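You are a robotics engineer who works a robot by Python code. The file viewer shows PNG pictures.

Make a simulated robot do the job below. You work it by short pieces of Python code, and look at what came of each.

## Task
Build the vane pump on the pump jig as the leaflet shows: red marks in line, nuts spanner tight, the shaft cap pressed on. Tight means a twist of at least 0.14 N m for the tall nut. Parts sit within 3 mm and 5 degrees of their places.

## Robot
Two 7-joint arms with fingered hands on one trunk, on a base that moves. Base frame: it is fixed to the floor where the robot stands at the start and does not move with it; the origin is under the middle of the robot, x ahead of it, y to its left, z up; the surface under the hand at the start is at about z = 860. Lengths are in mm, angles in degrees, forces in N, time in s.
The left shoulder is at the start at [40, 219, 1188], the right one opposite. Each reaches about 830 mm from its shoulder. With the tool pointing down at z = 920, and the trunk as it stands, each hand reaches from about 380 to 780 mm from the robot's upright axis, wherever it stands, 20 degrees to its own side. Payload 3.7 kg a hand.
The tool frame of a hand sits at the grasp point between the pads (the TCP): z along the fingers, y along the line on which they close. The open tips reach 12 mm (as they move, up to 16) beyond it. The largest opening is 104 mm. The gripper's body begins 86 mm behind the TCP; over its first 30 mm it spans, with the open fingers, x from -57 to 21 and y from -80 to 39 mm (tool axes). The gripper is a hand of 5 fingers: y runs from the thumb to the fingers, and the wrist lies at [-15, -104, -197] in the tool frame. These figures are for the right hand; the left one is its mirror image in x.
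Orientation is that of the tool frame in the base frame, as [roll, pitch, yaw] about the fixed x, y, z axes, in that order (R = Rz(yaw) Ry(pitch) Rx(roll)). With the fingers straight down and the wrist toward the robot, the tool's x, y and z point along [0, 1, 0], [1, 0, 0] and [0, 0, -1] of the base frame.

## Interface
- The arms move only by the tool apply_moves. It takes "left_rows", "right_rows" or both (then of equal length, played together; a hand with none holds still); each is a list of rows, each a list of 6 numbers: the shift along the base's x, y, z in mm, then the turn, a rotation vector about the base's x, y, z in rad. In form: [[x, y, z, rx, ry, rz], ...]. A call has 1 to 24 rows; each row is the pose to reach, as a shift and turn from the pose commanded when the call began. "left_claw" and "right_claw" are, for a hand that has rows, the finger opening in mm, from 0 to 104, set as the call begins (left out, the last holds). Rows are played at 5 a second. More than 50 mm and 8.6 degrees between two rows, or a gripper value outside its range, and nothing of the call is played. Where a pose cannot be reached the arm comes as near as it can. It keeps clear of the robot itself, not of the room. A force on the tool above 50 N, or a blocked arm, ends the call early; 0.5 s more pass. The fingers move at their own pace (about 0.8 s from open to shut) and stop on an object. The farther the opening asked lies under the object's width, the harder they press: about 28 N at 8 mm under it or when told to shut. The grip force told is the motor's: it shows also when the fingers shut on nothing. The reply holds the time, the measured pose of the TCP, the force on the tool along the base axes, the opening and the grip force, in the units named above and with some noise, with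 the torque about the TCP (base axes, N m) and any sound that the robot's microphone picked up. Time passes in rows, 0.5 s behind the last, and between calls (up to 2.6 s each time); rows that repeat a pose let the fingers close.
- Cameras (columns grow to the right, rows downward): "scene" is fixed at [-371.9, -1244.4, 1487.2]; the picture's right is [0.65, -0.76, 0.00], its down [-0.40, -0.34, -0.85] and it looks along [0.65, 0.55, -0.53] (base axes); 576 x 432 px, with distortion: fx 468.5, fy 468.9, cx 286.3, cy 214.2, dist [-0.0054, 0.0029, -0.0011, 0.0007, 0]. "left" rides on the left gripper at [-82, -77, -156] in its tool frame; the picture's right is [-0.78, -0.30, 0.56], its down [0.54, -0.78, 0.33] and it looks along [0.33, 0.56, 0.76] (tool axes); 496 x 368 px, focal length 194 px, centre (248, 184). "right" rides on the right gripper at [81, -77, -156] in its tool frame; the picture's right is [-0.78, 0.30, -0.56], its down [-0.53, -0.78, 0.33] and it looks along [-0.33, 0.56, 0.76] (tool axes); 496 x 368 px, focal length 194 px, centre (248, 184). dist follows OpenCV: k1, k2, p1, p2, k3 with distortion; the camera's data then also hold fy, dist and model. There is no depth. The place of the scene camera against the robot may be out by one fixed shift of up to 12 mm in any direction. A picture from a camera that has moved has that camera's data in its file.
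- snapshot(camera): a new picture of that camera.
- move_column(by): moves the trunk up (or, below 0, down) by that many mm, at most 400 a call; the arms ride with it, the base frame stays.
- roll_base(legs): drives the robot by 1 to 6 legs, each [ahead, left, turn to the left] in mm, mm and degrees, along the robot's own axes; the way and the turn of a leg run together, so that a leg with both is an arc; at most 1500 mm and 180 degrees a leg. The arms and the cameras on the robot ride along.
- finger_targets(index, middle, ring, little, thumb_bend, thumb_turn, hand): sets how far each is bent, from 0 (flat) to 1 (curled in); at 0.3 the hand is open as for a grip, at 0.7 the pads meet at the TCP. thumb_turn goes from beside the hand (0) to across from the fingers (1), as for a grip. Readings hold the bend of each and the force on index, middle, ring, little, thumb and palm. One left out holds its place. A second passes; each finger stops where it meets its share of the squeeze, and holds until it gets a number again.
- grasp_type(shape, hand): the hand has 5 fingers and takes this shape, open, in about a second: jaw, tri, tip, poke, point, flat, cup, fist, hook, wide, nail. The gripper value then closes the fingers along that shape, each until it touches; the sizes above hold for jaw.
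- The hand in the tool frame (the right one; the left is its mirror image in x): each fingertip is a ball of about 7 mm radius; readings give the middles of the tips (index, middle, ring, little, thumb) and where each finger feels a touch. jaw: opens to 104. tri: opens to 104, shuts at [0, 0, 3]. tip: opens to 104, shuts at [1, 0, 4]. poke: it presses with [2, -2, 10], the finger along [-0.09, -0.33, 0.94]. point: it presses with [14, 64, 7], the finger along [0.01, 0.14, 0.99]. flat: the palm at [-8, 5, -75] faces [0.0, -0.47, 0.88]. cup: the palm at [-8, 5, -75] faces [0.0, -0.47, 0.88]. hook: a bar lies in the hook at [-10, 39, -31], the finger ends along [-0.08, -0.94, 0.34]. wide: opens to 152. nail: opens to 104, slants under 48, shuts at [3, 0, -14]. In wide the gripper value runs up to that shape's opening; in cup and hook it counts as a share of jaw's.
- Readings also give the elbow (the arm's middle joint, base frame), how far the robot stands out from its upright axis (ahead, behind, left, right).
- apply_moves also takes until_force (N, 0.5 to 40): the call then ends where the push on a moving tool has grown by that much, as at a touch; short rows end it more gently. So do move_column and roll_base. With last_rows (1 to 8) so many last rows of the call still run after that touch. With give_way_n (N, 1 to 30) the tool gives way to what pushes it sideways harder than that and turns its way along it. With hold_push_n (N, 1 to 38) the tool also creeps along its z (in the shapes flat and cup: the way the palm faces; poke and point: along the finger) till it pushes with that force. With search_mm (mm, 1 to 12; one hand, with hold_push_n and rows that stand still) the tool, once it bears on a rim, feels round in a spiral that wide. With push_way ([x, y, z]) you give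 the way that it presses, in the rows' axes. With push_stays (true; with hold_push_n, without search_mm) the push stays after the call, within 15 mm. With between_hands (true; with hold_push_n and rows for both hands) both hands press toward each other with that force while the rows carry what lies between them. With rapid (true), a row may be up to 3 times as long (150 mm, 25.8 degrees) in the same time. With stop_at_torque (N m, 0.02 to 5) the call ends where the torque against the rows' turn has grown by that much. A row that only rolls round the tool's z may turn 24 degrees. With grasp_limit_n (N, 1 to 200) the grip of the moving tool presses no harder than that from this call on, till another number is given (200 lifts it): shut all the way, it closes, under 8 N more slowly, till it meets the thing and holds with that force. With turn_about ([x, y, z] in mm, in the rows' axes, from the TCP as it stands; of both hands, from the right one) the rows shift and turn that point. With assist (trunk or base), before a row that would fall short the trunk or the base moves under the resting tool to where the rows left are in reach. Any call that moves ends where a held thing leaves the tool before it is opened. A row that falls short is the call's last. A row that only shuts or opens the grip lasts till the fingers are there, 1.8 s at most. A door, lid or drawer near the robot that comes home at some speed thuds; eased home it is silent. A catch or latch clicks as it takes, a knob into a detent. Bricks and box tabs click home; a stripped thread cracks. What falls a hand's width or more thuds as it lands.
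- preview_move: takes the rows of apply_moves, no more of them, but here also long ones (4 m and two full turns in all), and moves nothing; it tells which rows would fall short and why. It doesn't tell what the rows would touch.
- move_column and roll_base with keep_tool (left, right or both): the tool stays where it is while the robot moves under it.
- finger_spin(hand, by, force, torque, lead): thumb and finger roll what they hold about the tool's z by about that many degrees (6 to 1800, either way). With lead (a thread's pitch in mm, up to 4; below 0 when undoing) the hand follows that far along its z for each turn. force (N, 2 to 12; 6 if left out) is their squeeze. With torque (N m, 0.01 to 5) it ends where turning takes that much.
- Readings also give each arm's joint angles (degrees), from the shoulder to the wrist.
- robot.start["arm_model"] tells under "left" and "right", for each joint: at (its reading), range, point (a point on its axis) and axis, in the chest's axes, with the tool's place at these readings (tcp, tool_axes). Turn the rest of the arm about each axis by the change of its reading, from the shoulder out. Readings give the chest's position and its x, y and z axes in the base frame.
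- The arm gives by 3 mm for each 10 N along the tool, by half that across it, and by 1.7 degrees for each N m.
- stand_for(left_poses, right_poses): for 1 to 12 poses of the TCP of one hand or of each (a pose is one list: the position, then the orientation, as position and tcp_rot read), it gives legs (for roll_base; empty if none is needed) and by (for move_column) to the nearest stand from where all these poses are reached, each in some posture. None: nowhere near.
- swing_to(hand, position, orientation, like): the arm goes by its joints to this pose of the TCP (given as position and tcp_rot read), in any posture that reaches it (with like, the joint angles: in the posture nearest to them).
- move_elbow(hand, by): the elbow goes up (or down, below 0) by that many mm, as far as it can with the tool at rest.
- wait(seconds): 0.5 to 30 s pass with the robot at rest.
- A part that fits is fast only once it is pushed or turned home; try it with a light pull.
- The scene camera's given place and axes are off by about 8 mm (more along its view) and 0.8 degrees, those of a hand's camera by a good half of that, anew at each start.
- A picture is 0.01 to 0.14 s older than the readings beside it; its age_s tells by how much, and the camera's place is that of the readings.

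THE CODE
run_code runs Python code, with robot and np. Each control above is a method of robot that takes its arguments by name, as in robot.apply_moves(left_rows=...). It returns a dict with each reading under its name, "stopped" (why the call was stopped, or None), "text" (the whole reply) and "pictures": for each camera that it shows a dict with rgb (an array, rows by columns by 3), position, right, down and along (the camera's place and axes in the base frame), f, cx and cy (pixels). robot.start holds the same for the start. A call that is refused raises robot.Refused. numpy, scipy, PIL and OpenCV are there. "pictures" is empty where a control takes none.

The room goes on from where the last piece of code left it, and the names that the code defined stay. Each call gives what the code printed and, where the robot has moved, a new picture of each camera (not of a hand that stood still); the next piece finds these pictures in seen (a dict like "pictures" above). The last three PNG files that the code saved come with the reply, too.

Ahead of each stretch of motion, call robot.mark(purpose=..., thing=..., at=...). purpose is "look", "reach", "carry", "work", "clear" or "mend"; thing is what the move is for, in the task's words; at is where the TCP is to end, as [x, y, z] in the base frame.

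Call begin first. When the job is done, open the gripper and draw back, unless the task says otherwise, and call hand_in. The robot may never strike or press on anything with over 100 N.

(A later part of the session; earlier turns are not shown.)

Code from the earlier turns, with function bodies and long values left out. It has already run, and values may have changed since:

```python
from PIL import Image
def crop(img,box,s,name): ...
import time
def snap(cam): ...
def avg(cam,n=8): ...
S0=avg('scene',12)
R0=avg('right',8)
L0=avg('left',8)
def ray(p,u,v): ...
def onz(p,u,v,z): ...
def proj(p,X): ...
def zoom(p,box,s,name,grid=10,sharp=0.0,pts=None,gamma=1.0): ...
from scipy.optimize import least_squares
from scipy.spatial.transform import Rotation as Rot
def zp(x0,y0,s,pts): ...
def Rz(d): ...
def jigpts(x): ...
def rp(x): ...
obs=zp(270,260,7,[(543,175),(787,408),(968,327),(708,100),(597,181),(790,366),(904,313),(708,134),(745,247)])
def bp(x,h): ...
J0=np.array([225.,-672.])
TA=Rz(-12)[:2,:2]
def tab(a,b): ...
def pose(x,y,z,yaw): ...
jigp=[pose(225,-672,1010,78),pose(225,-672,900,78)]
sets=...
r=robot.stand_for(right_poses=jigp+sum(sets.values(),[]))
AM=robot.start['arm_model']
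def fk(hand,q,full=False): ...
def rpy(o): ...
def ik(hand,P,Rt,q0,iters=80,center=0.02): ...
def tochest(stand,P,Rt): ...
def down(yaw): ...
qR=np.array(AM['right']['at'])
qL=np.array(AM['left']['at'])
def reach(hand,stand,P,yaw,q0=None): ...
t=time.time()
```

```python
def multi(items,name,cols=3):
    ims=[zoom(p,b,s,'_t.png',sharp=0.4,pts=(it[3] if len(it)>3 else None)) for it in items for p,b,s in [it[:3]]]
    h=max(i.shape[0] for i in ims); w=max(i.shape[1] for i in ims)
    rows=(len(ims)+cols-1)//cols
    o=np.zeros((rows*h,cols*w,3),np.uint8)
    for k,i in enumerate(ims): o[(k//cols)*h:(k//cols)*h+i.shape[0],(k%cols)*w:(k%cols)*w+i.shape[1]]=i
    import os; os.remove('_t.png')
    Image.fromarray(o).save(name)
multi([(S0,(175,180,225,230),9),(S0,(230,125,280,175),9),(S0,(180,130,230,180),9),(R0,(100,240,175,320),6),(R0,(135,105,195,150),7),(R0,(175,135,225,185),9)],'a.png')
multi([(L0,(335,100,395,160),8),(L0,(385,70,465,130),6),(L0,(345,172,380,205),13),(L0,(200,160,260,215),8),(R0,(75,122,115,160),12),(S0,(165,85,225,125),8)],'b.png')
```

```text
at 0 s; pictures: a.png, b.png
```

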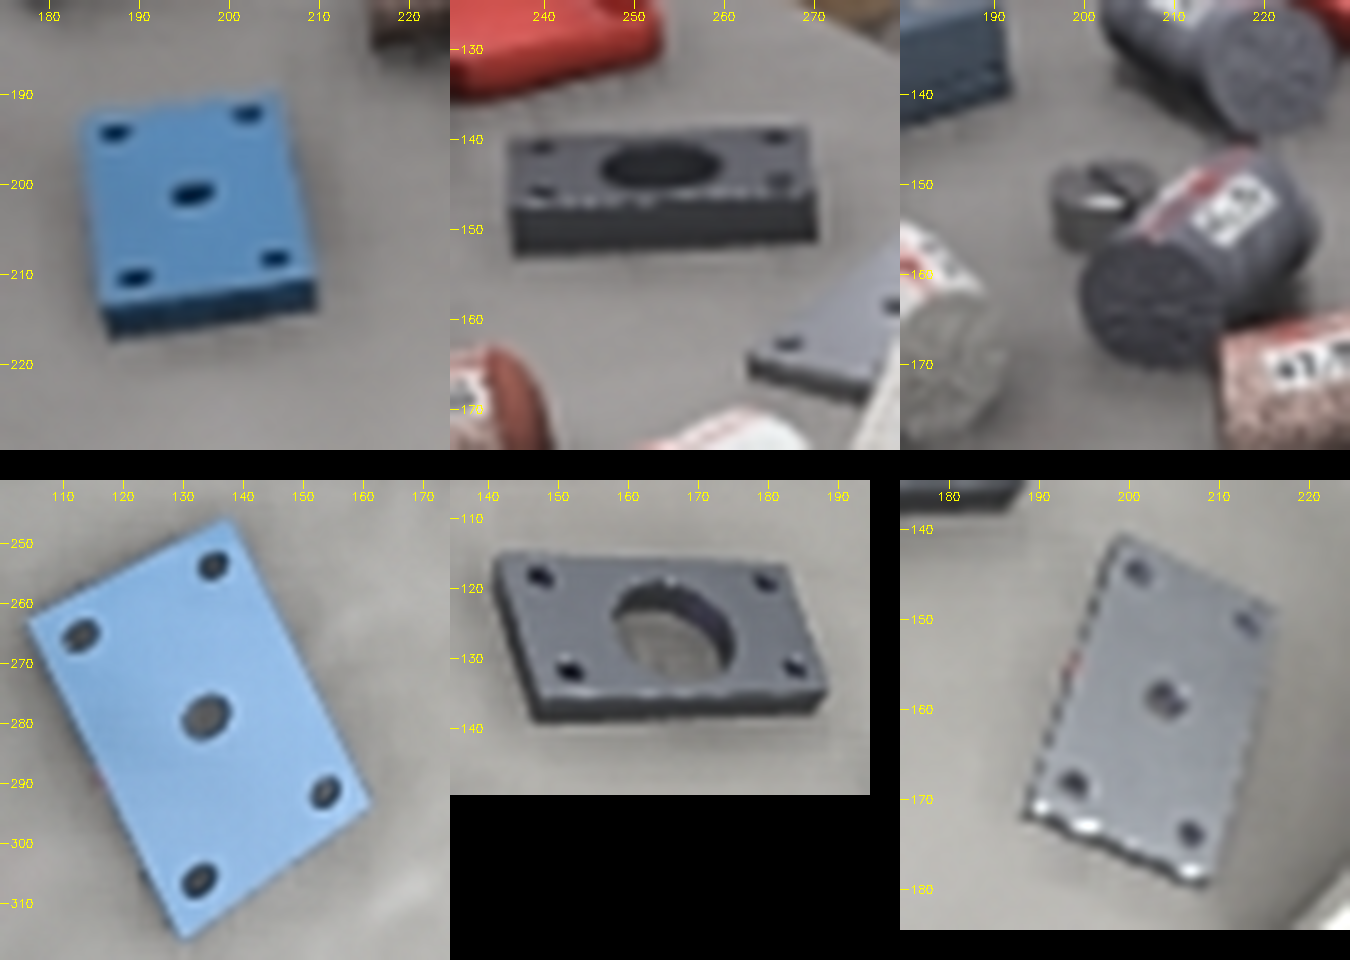

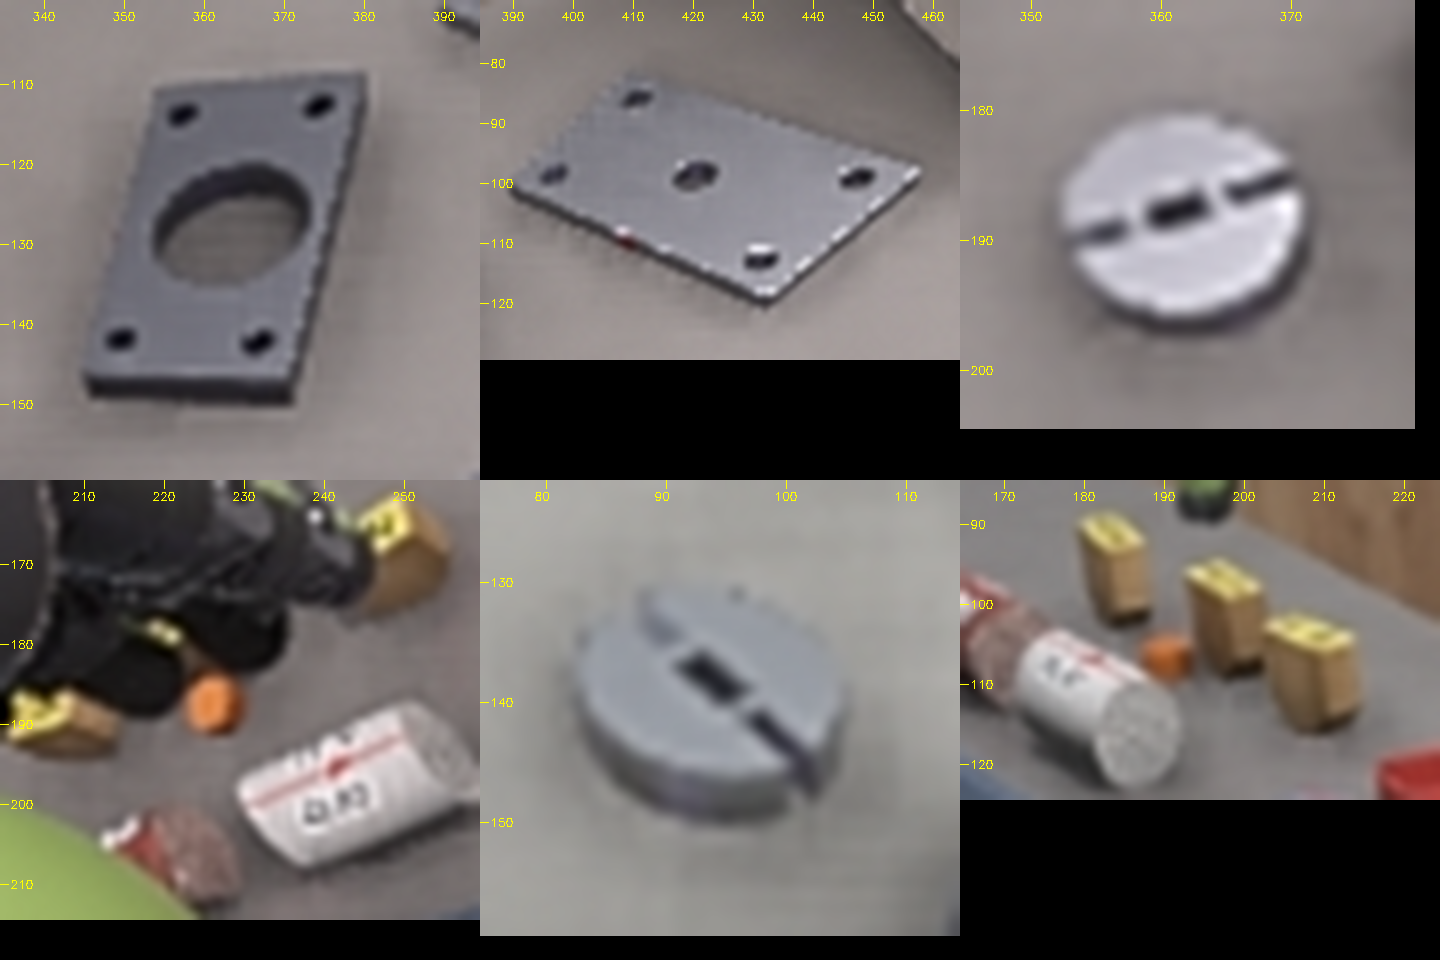

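```python
def corr(p,c):
    q=dict(p); A=np.stack([p['right'],p['down'],p['along']],1)
    U,_,Vt=np.linalg.svd(A); A=U@Vt
    q['position']=np.array(p['position'])+A@np.array(c[3:6])
    B=A@Rot.from_rotvec(np.radians(c[:3])).as_matrix()
    q['right'],q['down'],q['along']=B[:,0],B[:,1],B[:,2]
    return q
class Prob:
    def __init__(s): s.v={}; s.pr={}; s.terms=[]
    def add(s,n,val,sig=None,mean=None):
        s.v[n]=np.atleast_1d(np.array(val,float)); 
        if sig is not None: s.pr[n]=(np.atleast_1d(np.array(val if mean is None else mean,float)),np.array(sig,float))
    def solve(s,free=None,loss='soft_l1',verbose=False):
        names=[n for n in s.v if free is None or n in free]
        def un(x):
            v=dict(s.v); i=0
            for n in names: k=len(s.v[n]); v[n]=x[i:i+k]; i+=k
            return v
        def f(x):
            v=un(x); r=[t(v).ravel() for t in s.terms]
            r+=[((v[n]-s.pr[n][0])/s.pr[n][1]).ravel() for n in names if n in s.pr]
            return np.concatenate(r)
        r=least_squares(f,np.concatenate([s.v[n] for n in names]),loss=loss,f_scale=1.5,x_scale='jac')
        s.v=un(r.x); s.res=r
        try:
            C=np.linalg.inv(r.jac.T@r.jac); sd=np.sqrt(np.diag(C)); i=0; s.sd={}
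            for n in names: k=len(s.v[n]); s.sd[n]=sd[i:i+k]; i+=k
        except Exception: s.sd={}
        if verbose:
            for n in names: print(n,s.v[n],'+-',s.sd.get(n))
            print('rms',np.sqrt(np.mean(r.fun**2)))
        return s.v
def place(L,ps,z): return np.array(L,float)@Rz(ps[2]).T+[ps[0],ps[1],z]
B=Prob()
B.add('cS',np.zeros(6),[.5,.5,.5,9,9,11]); B.add('cR',np.zeros(6),[.3,.3,.3,3,3,4]); B.add('cL',np.zeros(6),[.3,.3,.3,3,3,4])
B.add('zt',860,5); B.add('dim',[29,54,19.5,42],5); B.add('jd',[60,86,6,29,121,122],10)
B.add('jig',[225,-672,-12]); B.add('blue',[237,-395,-33,10]); B.add('ringS',[575,-270,-135,16]); B.add('mid',[562,-400,-80,5]); B.add('ringT',[474,-950,63.6,28]); B.add('brass',[265,-931,-19.7,15],[50,50,50,10])
B.add('rotS',[445,-183,16],[50,50,3]); B.add('cap',[690,165,10],[50,50,3])
def H(v,n,idx):
    a,b,sa,sb=v['dim']; h=v[n][3]
    T={0:(-sa,sb,h),1:(-sa,-sb,h),2:(sa,-sb,h),3:(sa,sb,h),'c':(0,0,h),'t0':(-a,b,h),'t1':(-a,-b,h),'t2':(a,-b,h),'t3':(a,b,h),'b0':(-a,b,0),'b1':(-a,-b,0),'b2':(a,-b,0),'b3':(a,b,0)}
    return place([T[i] for i in idx],v[n],v['zt'][0])
def JG(v,idx):
    a,b,sa,sb=v['dim']; A,Bb,t,h,Hh,Hs=v['jd']; sg=[(-1,1),(-1,-1),(1,-1),(1,1)]; T={}
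    for i,(p,q) in enumerate(sg):
        T['P%d'%i]=(p*A,q*Bb,t); T['Q%d'%i]=(p*A,q*Bb,0); T['t%d'%i]=(p*a,q*b,h); T['b%d'%i]=(p*a,q*b,t); T['s%d'%i]=(p*sa,q*sb,h); T['S%d'%i]=(p*sa,q*sb,Hh)
    T['c']=(0,0,h); T['C']=(0,0,Hs)
    return place([T[i] for i in idx],v['jig'],v['zt'][0])
def ob(P_,p,cn,fn,uv,sig=0.3): P_.terms.append(lambda v:(proj(corr(p,v[cn]),fn(v))-uv)/sig)
def zq(x0,y0,s,ox,oy,pts): return zp(x0,y0,s,[(X-ox,Y-oy) for X,Y in pts])
ob(B,S0,'cS',lambda v:H(v,'blue',[0,1,2,3,'c','b1','b2','t1','t2']),zq(175,180,9,0,0,[(115,132),(134,277),(275,258),(248,115),(193,193),(108,340),(318,310),(103,305),(316,277)]))
ob(B,R0,'cR',lambda v:H(v,'blue',[0,1,2,3,'c']),zq(100,240,6,0,480,[(81,636),(200,881),(325,792),(213,565),(206,717)]))
ob(B,S0,'cS',lambda v:H(v,'ringS',[0,1,2,3,'b2','b3']),zq(230,125,9,450,0,[(775,137),(541,148),(541,192),(780,181),(513,257),(818,241)]))
ob(B,R0,'cR',lambda v:H(v,'ringS',[0,1,2,3,'b2','b3']),zq(135,105,7,450,480,[(765,582),(540,576),(570,672),(795,668),(533,723),(818,714)]))
ob(B,L0,'cL',lambda v:H(v,'ringS',[0,1,2,3,'b1','b2']),zq(335,100,8,0,0,[(182,114),(121,339),(258,342),(319,105),(88,398),(294,405)]))
ob(B,L0,'cL',lambda v:H(v,'mid',[0,1,2,3,'c','b1']),zq(385,70,6,480,0,[(553,175),(761,259),(857,178),(637,98),(695,175),(765,308)]))
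ob(B,R0,'cR',lambda v:H(v,'mid',[0,1,2,3,'c']),zq(175,135,9,900,480,[(1138,571),(1073,783),(1191,833),(1247,622),(1166,700)]))
ob(B,S0,'cS',lambda v:H(v,'mid',[1,'t1','b1']),zq(230,125,9,450,0,[(789,344),(748,353),(749,375)]))
ob(B,S0,'cS',lambda v:JG(v,['P0','P1','P2','t0','t1','t2','b0','b1','b2','s0','s1','s2','s3','c','S0','S1','S2','S3','C','Q1']),zp(210,185,10,[(118,628),(552,1030),(1017,798),(303,562),(588,797),(808,695),(310,632),(588,878),(806,768),(368,566),(585,750),(737,680),(512,502),(545,620),(343,210),(571,380),(729,312),(496,148),(537,256),(552,1050)]),0.4)
ob(B,R0,'cR',lambda v:JG(v,['P3','P2','P0','S3','s3','S0','s0','S2','s2','c','C']),zp(80,100,4,[(600,797),(789,945),(482,1038),(745,968),(643,919),(710,1066),(606,1002),(855,1055),(742,996),(676,997),(791,1062)]),0.8)
ob(B,S0,'cS',lambda v:H(v,'ringT',['t3','t0','t1','t2','b3','b0','b1',3,0,1,2]),zp(395,220,8,[(88,196),(217,316),(556,215),(416,100),(76,272),(204,402),(540,298),(146,200),(233,278),(496,203),(403,126)]))
ob(B,S0,'cS',lambda v:H(v,'brass',['t0','t1','t2','t3',0,1,2,3,'c']),zp(270,260,7,[(543,175),(787,408),(968,327),(708,100),(597,181),(790,366),(904,313),(708,134),(745,247)]))
ob(B,R0,'cR',lambda v:H(v,'brass',[3,0,2,'c']),zp(80,100,4,[(942,950),(923,1013),(1008,1025),(969,1019)]),0.6)
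pt=lambda n:(lambda v:np.array([[v[n][0],v[n][1],v['zt'][0]+v[n][2]]]))
ob(B,L0,'cL',pt('rotS'),zq(345,172,13,960,0,[(1179,209)])); ob(B,R0,'cR',pt('rotS'),zq(75,122,12,480,480,[(713,678)]))
ob(B,L0,'cL',pt('cap'),zq(200,160,8,0,480,[(214,705)]),0.6); ob(B,S0,'cS',pt('cap'),zq(165,85,8,960,480,[(1165,659)]),0.6)
V=B.solve(verbose=True)
```

```text
cS [-0.73 -1.05  0.56  2.2   5.55  3.9 ] +- [0.1  0.21 0.16 5.57 4.06 8.4 ]
cR [-0.01  0.43  0.22  3.92 -0.37 -3.3 ] +- [0.19 0.24 0.19 3.31 2.53 3.13]
cL [-0.29 -0.2   0.13  0.24  2.3   7.26] +- [0.3  0.27 0.22 2.64 2.98 3.93]
zt [861.19] +- [3.87]
dim [28.75 52.71 19.04 40.94] +- [0.27 0.43 0.17 0.32]
jd [ 58.88  84.2    6.04  28.   118.51 119.56] +- [0.6  0.86 0.9  0.78 1.17 1.37]
jig [ 193.94 -679.9   -12.13] +- [3.27 4.07 0.31]
blue [ 240.14 -396.6   -35.1    11.09] +- [3.08 3.02 0.32 0.61]
ringS [ 576.26 -269.37 -134.2    18.38] +- [4.1  3.19 0.33 0.59]
mid [ 561.2  -395.82  -78.18    8.19] +- [4.01 3.33 0.39 0.69]
ringT [ 427.79 -951.22   63.03   27.67] +- [4.23 5.67 0.36 0.64]
brass [ 228.55 -933.47  -19.36   17.03] +- [3.79 5.52 0.37 1.23]
rotS [ 443.16 -182.78   17.28] +- [3.64 3.09 1.92]
cap [680.88 167.91   9.11] +- [6.42 6.42 2.52]
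rms 0.6155135554700385
at 0 s; pictures: none, as the robot has not moved
```

```python
Sc=corr(S0,V['cS']); ZT=V['zt'][0]
J0=V['jig'][:2].copy()
def ab(P): return TA.T@(np.array(P[:2])-J0)
it={}
for n,(X,Y,h) in dict(nut1=(323,349,14),nut2=(443,309,14),nut3=(486,501,14),nut4=(449,598,14),w1=(466,424,10),w2=(716,637,10),w3=(575,694,3),w4=(968,489,3),peg1=(354,320,12),peg2=(587,517,12),v1=(461,169,28),v2=(556,246,28),v3=(657,353,19),v4=(765,438,19),v5=(880,533,19)).items():
    u,v=zp(270,260,7,[(X,Y)])[0]; it[n]=onz(Sc,u,v,ZT+h)
for n,(X,Y,h) in dict(rotT=(901,238,27),rotTa=(845,213,27),rotTb=(968,266,27),spR=(105,440,8),spO=(650,790,5)).items():
    u,v=zp(395,220,8,[(X,Y)])[0]; it[n]=onz(Sc,u,v,ZT+h)
for n,(u,v) in dict(tab1=(356,421),tab2=(550,271),tab0=(200,273),lf1=(273,178.5),lf2=(381,251.5),lf3=(439.5,223),core=(305,226)).items(): it[n]=onz(Sc,u,v,ZT)
for n,p in it.items(): print(n,p.round(1),ab(p).round(0))
d=it['rotTa']-it['rotTb']; print('rotT slot dir',np.degrees(np.arctan2(d[1],d[0])))
Lc=corr(L0,V['cL']); Rc=corr(R0,V['cR'])
a,b=[onz(Lc,*q,ZT+17) for q in zq(345,172,13,960,0,[(1070,240),(1296,178)])]; d=a-b; print('rotS dir',np.degrees(np.arctan2(d[1],d[0])),np.linalg.norm(d))
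a,b=[onz(Rc,*q,ZT+17) for q in zq(75,122,12,480,480,[(628,604),(812,765)])]; d=a-b; print('rotS dir',np.degrees(np.arctan2(d[1],d[0])),np.linalg.norm(d))
# leaflet top corners: plane through bottom edge
for n,(u,v),bp_ in [('lfT1',(317.2,74),it['lf1']),('lfT2',(446.5,121.5),it['lf2'])]:
    e=it['lf1']-it['lf2']; e/=np.linalg.norm(e); dd=ray(Sc,u,v); s=((bp_-Sc['position'])@e)/(dd@e); q=Sc['position']+s*dd; print(n,q,ab(q))
```

```text
nut1 [ 127.8 -868.8  875.2] [ -25. -198.]
nut2 [ 159.8 -883.8  875.2] [   9. -207.]
nut3 [ 112.  -931.9  875.2] [ -28. -263.]
nut4 [  81.3 -943.2  875.2] [ -55. -281.]
w1 [ 133.3 -910.6  871.2] [ -11. -238.]
w2 [ 115.1 -996.3  871.2] [ -11. -326.]
w3 [  84.9 -977.4  864.2] [ -45. -314.]
w4 [  201.5 -1016.    864.2] [  77. -327.]
peg1 [ 143.2 -867.2  873.2] [ -11. -194.]
peg2 [ 125.3 -952.8  873.2] [ -10. -281.]
v1 [ 194.4 -863.8  889.2] [  39. -180.]
v2 [ 185.6 -900.9  889.2] [  38. -218.]
v3 [ 177.5 -938.3  880.2] [  38. -256.]
v4 [ 169.6 -975.2  880.2] [  38. -294.]
v5 [  160.4 -1012.8   880.2] [  36. -333.]
rotT [  509.1 -1072.6   888.2] [ 390. -319.]
rotTa [  510.8 -1057.6   888.2] [ 388. -304.]
rotTb [  508.  -1089.9   888.2] [ 392. -336.]
spR [ 328.1 -945.5  869.2] [ 186. -232.]
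spO [  301.  -1096.3   866.2] [ 191. -385.]
tab1 [   -2.8 -1045.1   861.2] [-116. -398.]
tab2 [  530.3 -1156.9   861.2] [ 428. -397.]
tab0 [  69.5 -612.7  861.2] [-136.   40.]
lf1 [ 467.4 -453.3  861.2] [220. 279.]
lf2 [ 369.3 -859.7  861.2] [ 209. -139.]
lf3 [ 552.1 -907.1  861.2] [ 398. -148.]
core [ 341.1 -670.6  861.2] [142.  40.]
rotT slot dir 84.9350007575008
rotS dir 74.70775794173758 36.052670736371
rotS dir 76.6958052399581 37.38856453957396
lfT1 [ 614.29 -488.72 1123.48] [371.41 274.4 ]
lfT2 [ 516.54 -895.25 1121.09] [ 360.32 -143.58]
at 0 s; pictures: none, as the robot has not moved
```

```python
import itertools, os
print(os.cpu_count())
# faster FK
def rodr(ax,t):
    x,y,z=ax; c=np.cos(t); s=np.sin(t); C=1-c
    return np.array([[c+x*x*C,x*y*C-z*s,x*z*C+y*s],[y*x*C+z*s,c+y*y*C,y*z*C-x*s],[z*x*C-y*s,z*y*C+x*s,c+z*z*C]])
AMn={h:dict(ax=np.array([np.array(a)/np.linalg.norm(a) for a in AM[h]['axis']]),p=np.array(AM[h]['point']),at=np.array(AM[h]['at']),tcp=np.array(AM[h]['tcp']),T=Rot.from_matrix(np.array(AM[h]['tool_axes']).T).as_matrix()) for h in AM}
def fk(hand,q,full=False):
    m=AMn[hand]; R=np.eye(3); t=np.zeros(3); pts=np.zeros((7,3));axs=np.zeros((7,3)); dq=np.radians(np.array(q)-m['at'])
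    for i in range(7):
        ax=m['ax'][i]; p=m['p'][i]; pts[i]=R@p+t; axs[i]=R@ax
        R=R@rodr(ax,dq[i]); t=pts[i]-R@p
    P=R@m['tcp']+t; Rt=R@m['T']
    return (P,Rt,pts,axs) if full else (P,Rt)
G1=[('right',(509,-1073,880),85),('right',(428,-951,875),153),('right',(194,-680,895),78),('right',(194,-680,1030),78),('right',(228,-933,875),70.6),('right',(186,-901,880),78),('right',(509,-1073,980),85)]
G2=[('left',(576,-269,870),-44),('left',(561,-396,865),12),('left',(443,-183,870),76),('left',(240,-397,868),55),('left',(194,-680,930),78),('left',(194,-680,1030),78),('right',(170,-975,875),78),('right',(194,-680,960),78)]
def score(st,G,verbose=False):
    out=[]
    for h,P,yw in G:
        q,e,mg=reach(h,st,P,yw); out.append(mg if e<1 else -e)
        if verbose: print(h,P,yw,q.round(0),round(e,1),round(mg))
        elif out[-1]<0: return out[-1],out
    return min(out),out
t=time.time(); res=[]
for a,b,h,z in itertools.product((-350,-380,-410),(-150,-75,0,75),(-27,-12,3,18),(1100,1170)):
    s,o=score((*tab(a,b),h,z),G1); res.append((round(s,1),a,b,h,z,np.round(o)))
res.sort(key=lambda r:-r[0]); [print(r) for r in res[:12]]; print(time.time()-t)
res=[]
for a,b,h,z in itertools.product((-340,-380),(0,100,200,300,400),(-57,-42,-27,-12),(1100,)):
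    s,o=score((*tab(a,b),h,z),G2); res.append((round(s,1),a,b,h,z,np.round(o)))
res.sort(key=lambda r:-r[0]); [print(r) for r in res[:12]]; print(time.time()-t)
```

```text
2
(np.float64(12.2), -350, -150, -12, 1170, array([20., 32., 12., 13., 20., 14., 28.]))
(np.float64(10.8), -350, -150, -12, 1100, array([28., 34., 12., 15., 19., 11., 23.]))
(np.float64(10.1), -410, -150, 3, 1100, array([23., 36., 21., 24., 19., 10., 16.]))
(np.float64(8.4), -350, -75, -12, 1170, array([16., 34., 16., 26., 18.,  8., 26.]))
(np.float64(7.9), -380, -150, 3, 1170, array([41., 44., 15., 24., 16.,  8., 46.]))
(np.float64(7.5), -410, -150, 3, 1170, array([ 7., 30., 17., 24., 22., 13., 23.]))
(np.float64(5.1), -350, -75, -12, 1100, array([26., 34., 23., 28., 14.,  5., 21.]))
(np.float64(4.5), -380, -150, 3, 1100, array([45., 38., 21., 24., 13.,  5., 40.]))
(np.float64(3.1), -380, -75, 3, 1170, array([39., 41., 13., 20., 12.,  3., 43.]))
(np.float64(2.8), -350, -150, 3, 1170, array([54., 46., 14., 24., 10.,  3., 43.]))
(np.float64(2.8), -380, 0, 3, 1170, array([28., 37.,  9.,  8., 12.,  3., 34.]))
(np.float64(2.1), -410, -150, 18, 1170, array([51., 47., 13., 20., 10.,  2., 46.]))
6.671560525894165
(np.float64(-1.3), -340, 100, -57, 1100, array([-1.]))
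(np.float64(-1.3), -380, 400, -57, 1100, array([23., 58., -1.]))
(np.float64(-2.3), -340, 400, -42, 1100, array([21., 59., -2.]))
(np.float64(-3.4), -340, 300, -57, 1100, array([23., 46., -3.]))
(np.float64(-8.0), -380, 200, -42, 1100, array([-8.]))
(np.float64(-8.2), -340, 200, -57, 1100, array([14., 41., -8.]))
(np.float64(-8.7), -340, 100, -42, 1100, array([-9.]))
(np.float64(-9.8), -340, 200, -27, 1100, array([-10.]))
(np.float64(-9.8), -380, 400, -42, 1100, array([ 15.,  57.,  10.,   8., -10.]))
(np.float64(-14.2), -340, 300, -27, 1100, array([  9.,  53.,  12., -14.]))
(np.float64(-24.0), -380, 300, -27, 1100, array([-24.]))
(np.float64(-25.6), -380, 400, -27, 1100, array([-26.]))
8.668788194656372
at 0 s; pictures: none, as the robot has not moved
```

```python
import pickle
stands=list(itertools.product((-340,-375,-410),(-150,-50,50,125,200,275,350),(-57,-42,-27,-12,3,18),(1100,1170)))
T={'L_ringS':('left',(576,-269,870),-44),'L_mid':('left',(561,-396,865),12),'L_rotS76':('left',(443,-183,870),76),'L_rotS46':('left',(443,-183,870),46),'L_blue':('left',(240,-397,868),55),'L_jigLo':('left',(194,-680,930),78),'L_jigHi':('left',(194,-680,1020),78),'L_jig48':('left',(194,-680,1000),48),'R_v':('right',(170,-975,875),78),'R_jig':('right',(194,-680,960),78),'R_blue':('right',(240,-397,868),55)}
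t=time.time()
Rch={k:np.array([score((*tab(a,b),h,z),[g])[0] for a,b,h,z in stands]) for k,g in T.items()}
print(time.time()-t)
def best(keys,n=5):
    s=np.min([Rch[k] for k in keys],0); print(keys)
    for i in np.argsort(-s)[:n]: print('   ',stands[i],[round(Rch[k][i]) for k in keys])
best(['L_ringS','L_jigLo','L_jigHi']); best(['L_mid','L_jigLo','L_jigHi']); best(['L_rotS76','L_jigLo','L_jigHi']); best(['L_ringS','L_mid','L_rotS76','L_jigLo','L_jigHi']);best(['L_ringS','L_mid','L_rotS46','L_jigLo','L_jigHi','L_jig48']); best(['L_blue','L_jigHi','R_v','R_jig']); best(['R_blue','R_v','R_jig'])
```

```text
69.14595913887024
['L_ringS', 'L_jigLo', 'L_jigHi']
    (-340, 275, -57, 1100) [21, 19, 18]
    (-410, 350, -57, 1170) [18, 18, 18]
    (-340, 275, -42, 1170) [20, 17, 18]
    (-375, 350, -57, 1170) [28, 17, 18]
    (-375, 350, -57, 1100) [21, 18, 16]
['L_mid', 'L_jigLo', 'L_jigHi']
    (-410, 125, -27, 1100) [27, 24, 25]
    (-340, 125, -27, 1100) [46, 24, 25]
    (-375, 125, -27, 1100) [42, 24, 25]
    (-340, 200, -42, 1100) [55, 21, 22]
    (-375, 200, -42, 1100) [55, 21, 21]
['L_rotS76', 'L_jigLo', 'L_jigHi']
    (-410, 50, -12, 1100) [63, 28, 29]
    (-375, 50, -12, 1100) [57, 25, 29]
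    (-410, 50, -12, 1170) [68, 24, 28]
    (-410, -50, 3, 1100) [24, 29, 33]
    (-410, 125, -27, 1100) [43, 24, 25]
['L_ringS', 'L_mid', 'L_rotS76', 'L_jigLo', 'L_jigHi']
    (-340, 200, -42, 1170) [14, 52, 18, 16, 22]
    (-410, 350, -57, 1170) [18, 57, 13, 18, 18]
    (-375, 275, -57, 1170) [23, 47, 13, 15, 18]
    (-375, 275, -42, 1170) [13, 62, 16, 18, 21]
    (-340, 275, -42, 1170) [20, 59, 10, 17, 18]
['L_ringS', 'L_mid', 'L_rotS46', 'L_jigLo', 'L_jigHi', 'L_jig48']
    (-410, 350, -57, 1170) [18, 57, 21, 18, 18, 28]
    (-340, 275, -42, 1170) [20, 59, 19, 17, 18, 28]
    (-375, 350, -57, 1170) [28, 58, 15, 17, 18, 26]
    (-340, 275, -42, 1100) [15, 56, 16, 18, 19, 29]
    (-340, 200, -42, 1170) [14, 52, 24, 16, 22, 21]
['L_blue', 'L_jigHi', 'R_v', 'R_jig']
    (-410, -50, -12, 1170) [22, 18, 20, 24]
    (-410, -50, -12, 1100) [19, 22, 17, 27]
    (-410, -150, -12, 1100) [33, 14, 18, 15]
    (-410, 50, -12, 1170) [14, 28, 26, 17]
    (-375, -50, -12, 1170) [16, 12, 13, 23]
['R_blue', 'R_v', 'R_jig']
    (-410, 350, -27, 1100) [20, 48, 28]
    (-375, 350, -27, 1100) [19, 50, 21]
    (-375, 350, -42, 1100) [18, 34, 34]
    (-340, 350, -42, 1100) [18, 45, 27]
    (-410, 275, -27, 1100) [17, 51, 23]
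at 0 s; pictures: none, as the robot has not moved
```

```python
G1b=G1+[('right',(194,-864,880),78),('right',(228,-933,1010),70.6),('right',(428,-951,1000),153),('left',(330,-480,1010),12)]
for a,b,h,z in itertools.product((-385,-400,-415),(-130,-160),(0,-5),(1188,1150)):
    s,o=score((*tab(a,b),h,z),G1b); print(a,b,h,z,tab(a,b).round(0),np.round(o))
```

```text
-385 -130 0 1188 [-210. -727.] [27. 39. 15. 24. 19. 11. 36. 14. 15. 34. 34.]
-385 -130 0 1150 [-210. -727.] [33. 40. 18. 25. 17.  8. 36. 12. 16. 31. 31.]
-385 -130 -5 1188 [-210. -727.] [-8.]
-385 -130 -5 1150 [-210. -727.] [ 5. 30. 19. 25. 21. 12. 17. 15. 20. 30. 33.]
-385 -160 0 1188 [-216. -756.] [27. 38. 15. 24. 20. 13. 36. 15. 17. 35. 32.]
-385 -160 0 1150 [-216. -756.] [33. 42. 18. 24. 19. 11. 36. 15. 18. 32. 28.]
-385 -160 -5 1188 [-216. -756.] [-8.]
-385 -160 -5 1150 [-216. -756.] [ 5. 28. 19. 19. 20. 15. 16. 18. 22. 31. 30.]
-400 -130 0 1188 [-224. -724.] [-3.]
-400 -130 0 1150 [-224. -724.] [15. 32. 18. 25. 20. 11. 22. 14. 19. 30. 30.]
-400 -130 -5 1188 [-224. -724.] [-22.]
-400 -130 -5 1150 [-224. -724.] [-16.]
-400 -160 0 1188 [-231. -753.] [-3.]
-400 -160 0 1150 [-231. -753.] [15. 31. 19. 25. 20. 13. 21. 17. 21. 31. 27.]
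-400 -160 -5 1188 [-231. -753.] [-22.]
-400 -160 -5 1150 [-231. -753.] [-16.]
-415 -130 0 1188 [-239. -721.] [-16.]
-415 -130 0 1150 [-239. -721.] [-11.]
-415 -130 -5 1188 [-239. -721.] [-37.]
-415 -130 -5 1150 [-239. -721.] [-30.]
-415 -160 0 1188 [-245. -750.] [-19.]
-415 -160 0 1150 [-245. -750.] [-13.]
-415 -160 -5 1188 [-245. -750.] [-37.]
-415 -160 -5 1150 [-245. -750.] [-30.]
at 0 s; pictures: none, as the robot has not moved
```

```python
LOG=[]
last=dict(robot.start)
def keep(r,show=True,hands=('right','left')):
    global last
    last=r; LOG.append({k:v for k,v in r.items() if k!='pictures'})
    if show:
        print('t',r.get('clock'),'stopped:',r.get('stopped'))
        for h in hands:
            print(' ',h,r.get(h+'_position'),r.get(h+'_tcp_rot'),'F',r.get(h+'_ft_force'),'T',r.get(h+'_wrist_torque'),'w',r.get(h+'_width'),'g',r.get(h+'_finger_force'),'ff',r.get(h+'_finger forces'))
    return r
robot.mark(purpose='reach',thing='brass plate',at=[228,-933,880])
r=keep(robot.roll_base(legs=[[-214,-745,0]]))
print(r['text'])
```

```text
t 4.6 stopped: None
  right [110.6, -1168.6, 1168.6] [179.9, -0.3, 90.7] F [-0.1, -0.1, -0.4] T [0.04, 0.0, 0.01] w 103.6 g 0.1 ff [0.0, 0.0, 0.0, 0.1, 0.1, 0.0]
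  left [145.9, -801.4, 1214.1] [179.9, -0.1, 90.7] F [-0.4, 0.9, -0.3] T [0.01, -0.01, 0.01] w 103.5 g 0.1 ff [0.0, 0.0, 0.0, 0.0, 0.1, 0.0]
clock: 4.6
left_position: [145.9, -801.4, 1214.1]
left_tcp_rot: [179.9, -0.1, 90.7]
left_ft_force: [-0.4, 0.9, -0.3]
left_wrist_torque: [0.01, -0.01, 0.01]
left_width: 103.5
left_finger_force: 0.1
left_shape: jaw
left_bend: [0.3, 0.3, 0.3, 0.3, 0.3, 0.97]
left_finger forces: [0.0, 0.0, 0.0, 0.0, 0.1, 0.0]
left_fingertips: [[-5.2, 58.7, 3.0], [10.7, 59.6, 4.1], [28.1, 60.2, 0.2], [43.4, 57.1, -18.9], [-0.4, -59.7, 1.4]]
left_joint angles: [131.6, 9.9, -85.0, 105.6, 96.0, -94.3, 96.2]
left_elbow: [60.7, -489.1, 1398.8]
right_position: [110.6, -1168.6, 1168.6]
right_tcp_rot: [179.9, -0.3, 90.7]
right_ft_force: [-0.1, -0.1, -0.4]
right_wrist_torque: [0.04, 0.0, 0.01]
right_width: 103.6
right_finger_force: 0.1
right_shape: jaw
right_bend: [0.3, 0.3, 0.3, 0.3, 0.3, 0.97]
right_finger forces: [0.0, 0.0, 0.0, 0.1, 0.1, 0.0]
right_fingertips: [[5.7, 57.8, 2.8], [-10.6, 58.4, 3.2], [-28.6, 58.6, -1.0], [-43.1, 57.1, -17.9], [0.7, -58.6, 1.4]]
right_joint angles: [65.4, 109.6, -32.4, 122.3, 103.3, -78.9, 21.0]
right_elbow: [-243.9, -1269.9, 1241.4]
trunk travel left (down, up): [-425.0, 46.0]
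robot x, y, heading: [-210.1, -748.6, 0.4]
stands out: [432.0, 327.0, 303.0, 598.0]
chest position: [-212.0, -751.7, 1188.8]
chest axes: [[0.9999, 0.0116, -0.0003], [-0.0116, 0.9999, 0.0044], [0.0004, -0.0044, 1.0]]
at 5 s; pictures: scene, right, left
```

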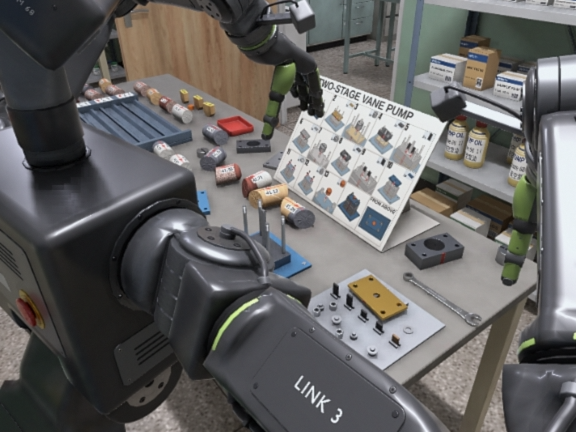

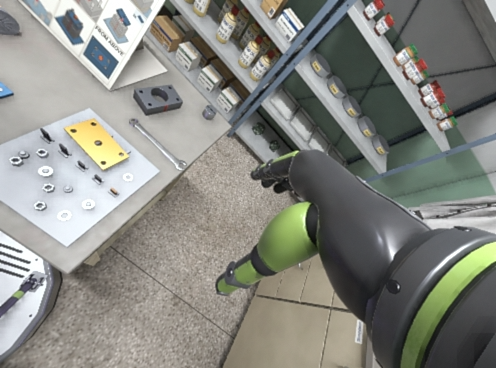

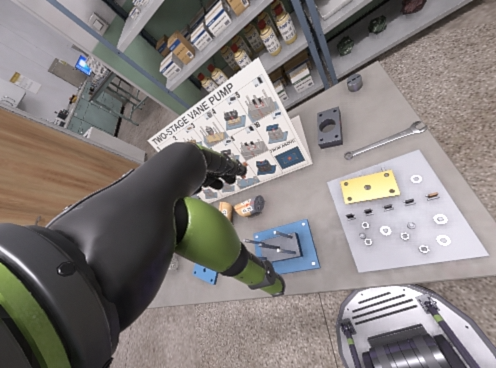

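```python
R1=avg('right',6); L1=avg('left',6); S1=avg('scene',4)
ps=[snap('right') for _ in range(4)]
for p in ps: print(p['position'],p['along'],p['right'])
zoom(R1,(0,70,230,260),6,'a.png',sharp=0.4)
zoom(L1,(235,65,496,285),5,'b.png',sharp=0.4)
zoom(S1,(230,0,576,300),4,'c.png',sharp=0.4,grid=20)
```

```text
[   32.7 -1088.3  1324. ] [ 0.56 -0.32 -0.76] [ 0.3  -0.78  0.55]
[   32.7 -1088.3  1324. ] [ 0.56 -0.32 -0.76] [ 0.3  -0.78  0.55]
[   32.7 -1088.3  1324. ] [ 0.56 -0.32 -0.76] [ 0.3  -0.78  0.55]
[   32.7 -1088.3  1324. ] [ 0.56 -0.32 -0.76] [ 0.3  -0.78  0.55]
at 5 s; pictures: a.png, b.png, c.png
```

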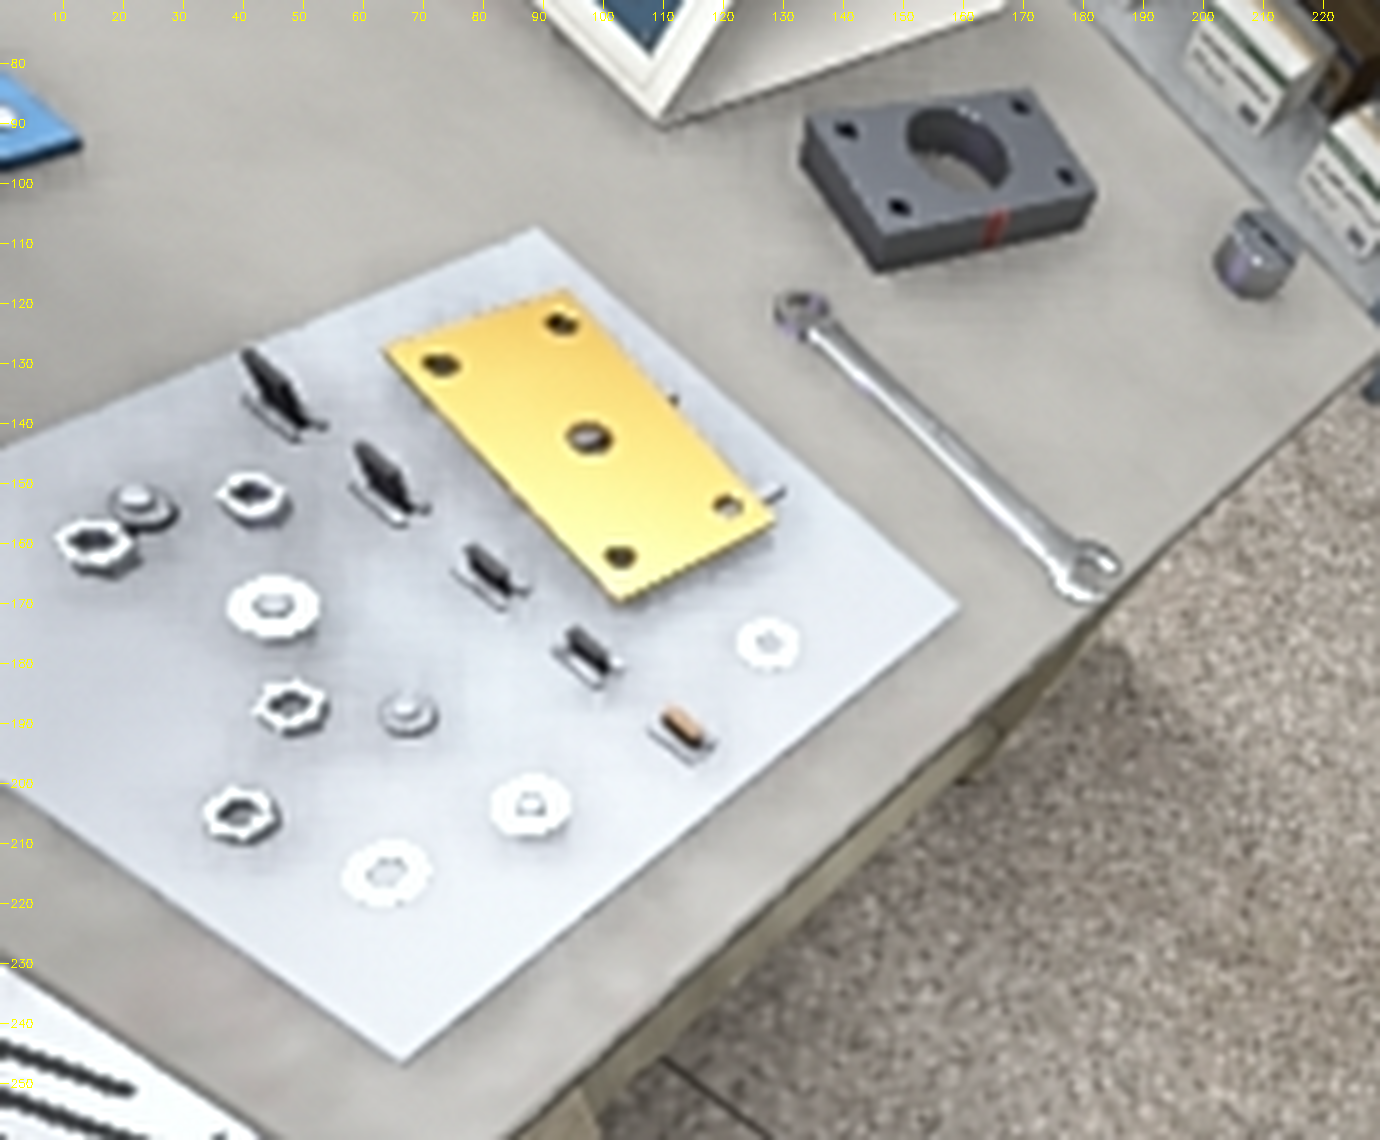

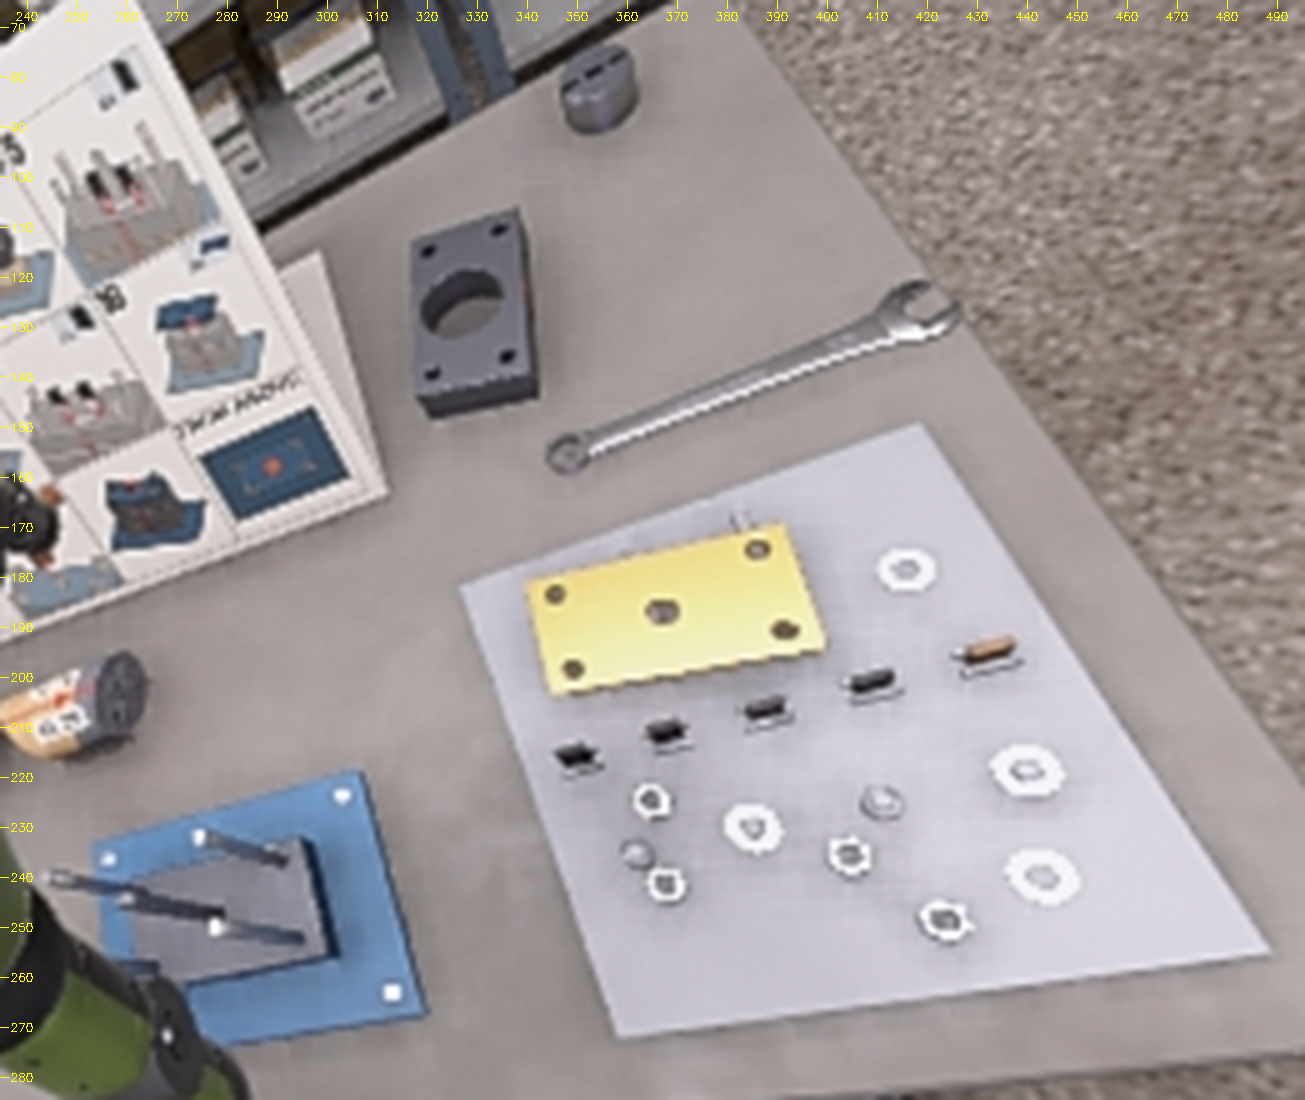

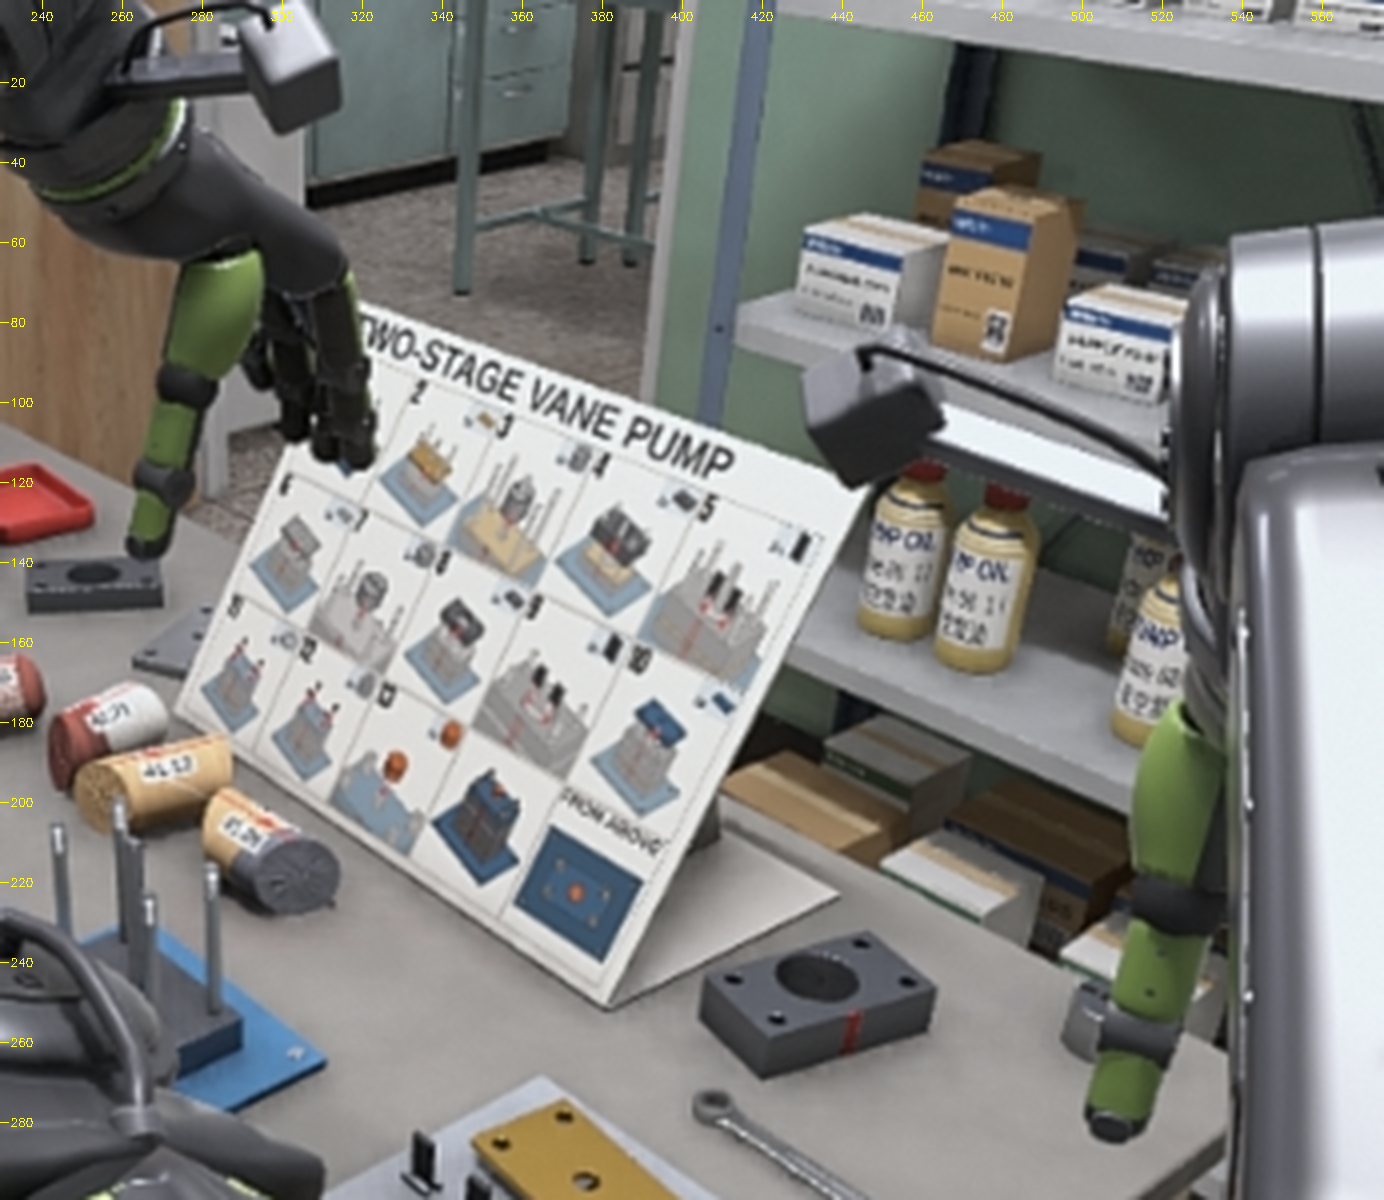

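```python
def ob2(P_,p,cn,vn,fn,uv,sig=0.3):
    # view with its own small pose noise
    if vn not in P_.v: P_.add(vn,np.zeros(6),[.08,.08,.08,.4,.4,.4])
    P_.terms.append(lambda v:(proj(corr(p,v[cn]+v[vn]),fn(v))-uv)/sig)
def od(v,X,n='od1'):
    o=v[n]; c=np.array([-212,-748,0]); return (X-c)@Rz(o[2]).T+c+[o[0],o[1],0]
B.add('od1',[0,0,0],[5,5,.5])
B.add('rotT',[509,-1073,27],[50,50,2])
zr=lambda pts:zp(0,70,6,pts); zl=lambda pts:zp(235,65,5,pts)
ob2(B,R1,'cR','R1',lambda v:od(v,H(v,'brass',[0,1,2,3,'c','t0','t1','t2'])),zr([(440,365),(619,557),(728,505),(561,323),(589,438),(381,349),(620,604),(778,518)]))
ob2(B,R1,'cR','R1',lambda v:od(v,H(v,'ringT',[3,0,1,2,'b0','b3'])),zr([(846,130),(899,206),(1066,175),(1020,106),(877,274),(798,159)]))
ob2(B,R1,'cR','R1',lambda v:od(v,JG(v,['Q2'])),zr([(83,149)]),0.5)
ob2(B,R1,'cR','R1',lambda v:od(v,pt('rotT')(v)),zr([(1266,238)]),0.5)
ob2(B,L1,'cL','L1',lambda v:od(v,H(v,'brass',[0,1,2,3,'c','t0','t1','t2','t3'])),zl([(572,669),(785,629),(757,549),(555,594),(662,611),(551,697),(829,649),(783,521),(524,581)]))
ob2(B,L1,'cL','L1',lambda v:od(v,H(v,'ringT',[3,0,1,2,'b0','b3'])),zl([(433,373),(507,356),(500,229),(428,251),(540,396),(428,418)]))
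ob2(B,L1,'cL','L1',lambda v:od(v,JG(v,['P1','P2','P3','S1','S2','S3','C','s1','s2'])),zl([(426,1016),(362,770),(90,843),(214,927),(199,836),(50,877),(126,898),(297,938),(281,859)]),0.6)
ob2(B,L1,'cL','L1',lambda v:od(v,pt('rotT')(v)),zl([(595,71)]),0.5)
ob(B,S0,'cS',pt('rotT'),zp(395,220,8,[(901,238)]))
for n,s_,r_,l_ in [('m0',(66,397),None,(618,1038)),('m1',(600,912),(403,1063),(1273,953)),('m2',(1229,458),(960,606),(922,422)),('m3',(668,58),(539,225),(458,587))]:
    u,v_=zp(270,260,7,[s_])[0]; B.add(n,[*onz(Sc,u,v_,863)[:2],1.5],[50,50,.7])
    ob(B,S0,'cS',pt(n),zp(270,260,7,[s_]),0.4)
    if r_: ob2(B,R1,'cR','R1',lambda v,n=n:od(v,pt(n)(v)),zr([r_]),0.4)
    ob2(B,L1,'cL','L1',lambda v,n=n:od(v,pt(n)(v)),zl([l_]),0.4)
V=B.solve(verbose=True)
```

```text
cS [-0.74 -1.06  0.51  1.63  5.64  2.94] +- [0.08 0.18 0.12 4.69 3.27 6.01]
cR [-0.02  0.35  0.17  3.52 -0.5  -3.99] +- [0.15 0.17 0.16 2.91 2.37 3.11]
cL [-0.44 -0.29  0.18  0.44  1.88  7.06] +- [0.2  0.22 0.17 2.45 2.66 3.43]
zt [860.85] +- [3.37]
dim [28.99 52.81 19.07 40.96] +- [0.2  0.3  0.13 0.23]
jd [ 58.96  84.48   6.05  28.14 118.62 119.62] +- [0.47 0.66 0.75 0.62 0.88 1.1 ]
jig [ 193.21 -679.46  -12.21] +- [3.06 3.23 0.27]
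blue [ 239.27 -395.81  -35.05   11.02] +- [2.91 2.71 0.3  0.57]
ringS [ 575.74 -268.12 -134.17   18.26] +- [3.49 2.89 0.32 0.56]
mid [ 560.93 -394.64  -78.1     7.76] +- [3.44 2.96 0.35 0.63]
ringT [ 428.19 -950.57   63.05   27.5 ] +- [3.68 4.17 0.28 0.48]
brass [ 228.35 -933.08  -19.11   16.91] +- [3.44 4.   0.26 0.55]
rotS [ 442.35 -181.66   17.67] +- [3.25 2.81 1.8 ]
cap [680.37 169.72   8.97] +- [5.51 5.36 2.5 ]
od1 [ 0.8  -0.55  0.1 ] +- [2.66 3.55 0.14]
rotT [  508.03 -1072.42    27.71] +- [4.44 4.71 1.36]
R1 [-0.09 -0.12 -0.05 -0.22  0.2  -0.09] +- [0.08 0.1  0.08 0.43 0.41 0.4 ]
L1 [ 0.09 -0.04 -0.06 -0.06 -0.3   0.05] +- [0.09 0.07 0.08 0.39 0.45 0.39]
m0 [  81.18 -819.81    1.27] +- [3.38 3.69 0.66]
m1 [   39.28 -1014.61     1.43] +- [3.72 4.31 0.6 ]
m2 [  253.66 -1060.38     1.73] +- [3.73 4.5  0.64]
m3 [ 297.03 -864.86    1.72] +- [3.47 3.85 0.69]
rms 0.635550249751461
at 5 s; pictures: none, as the robot has not moved
```

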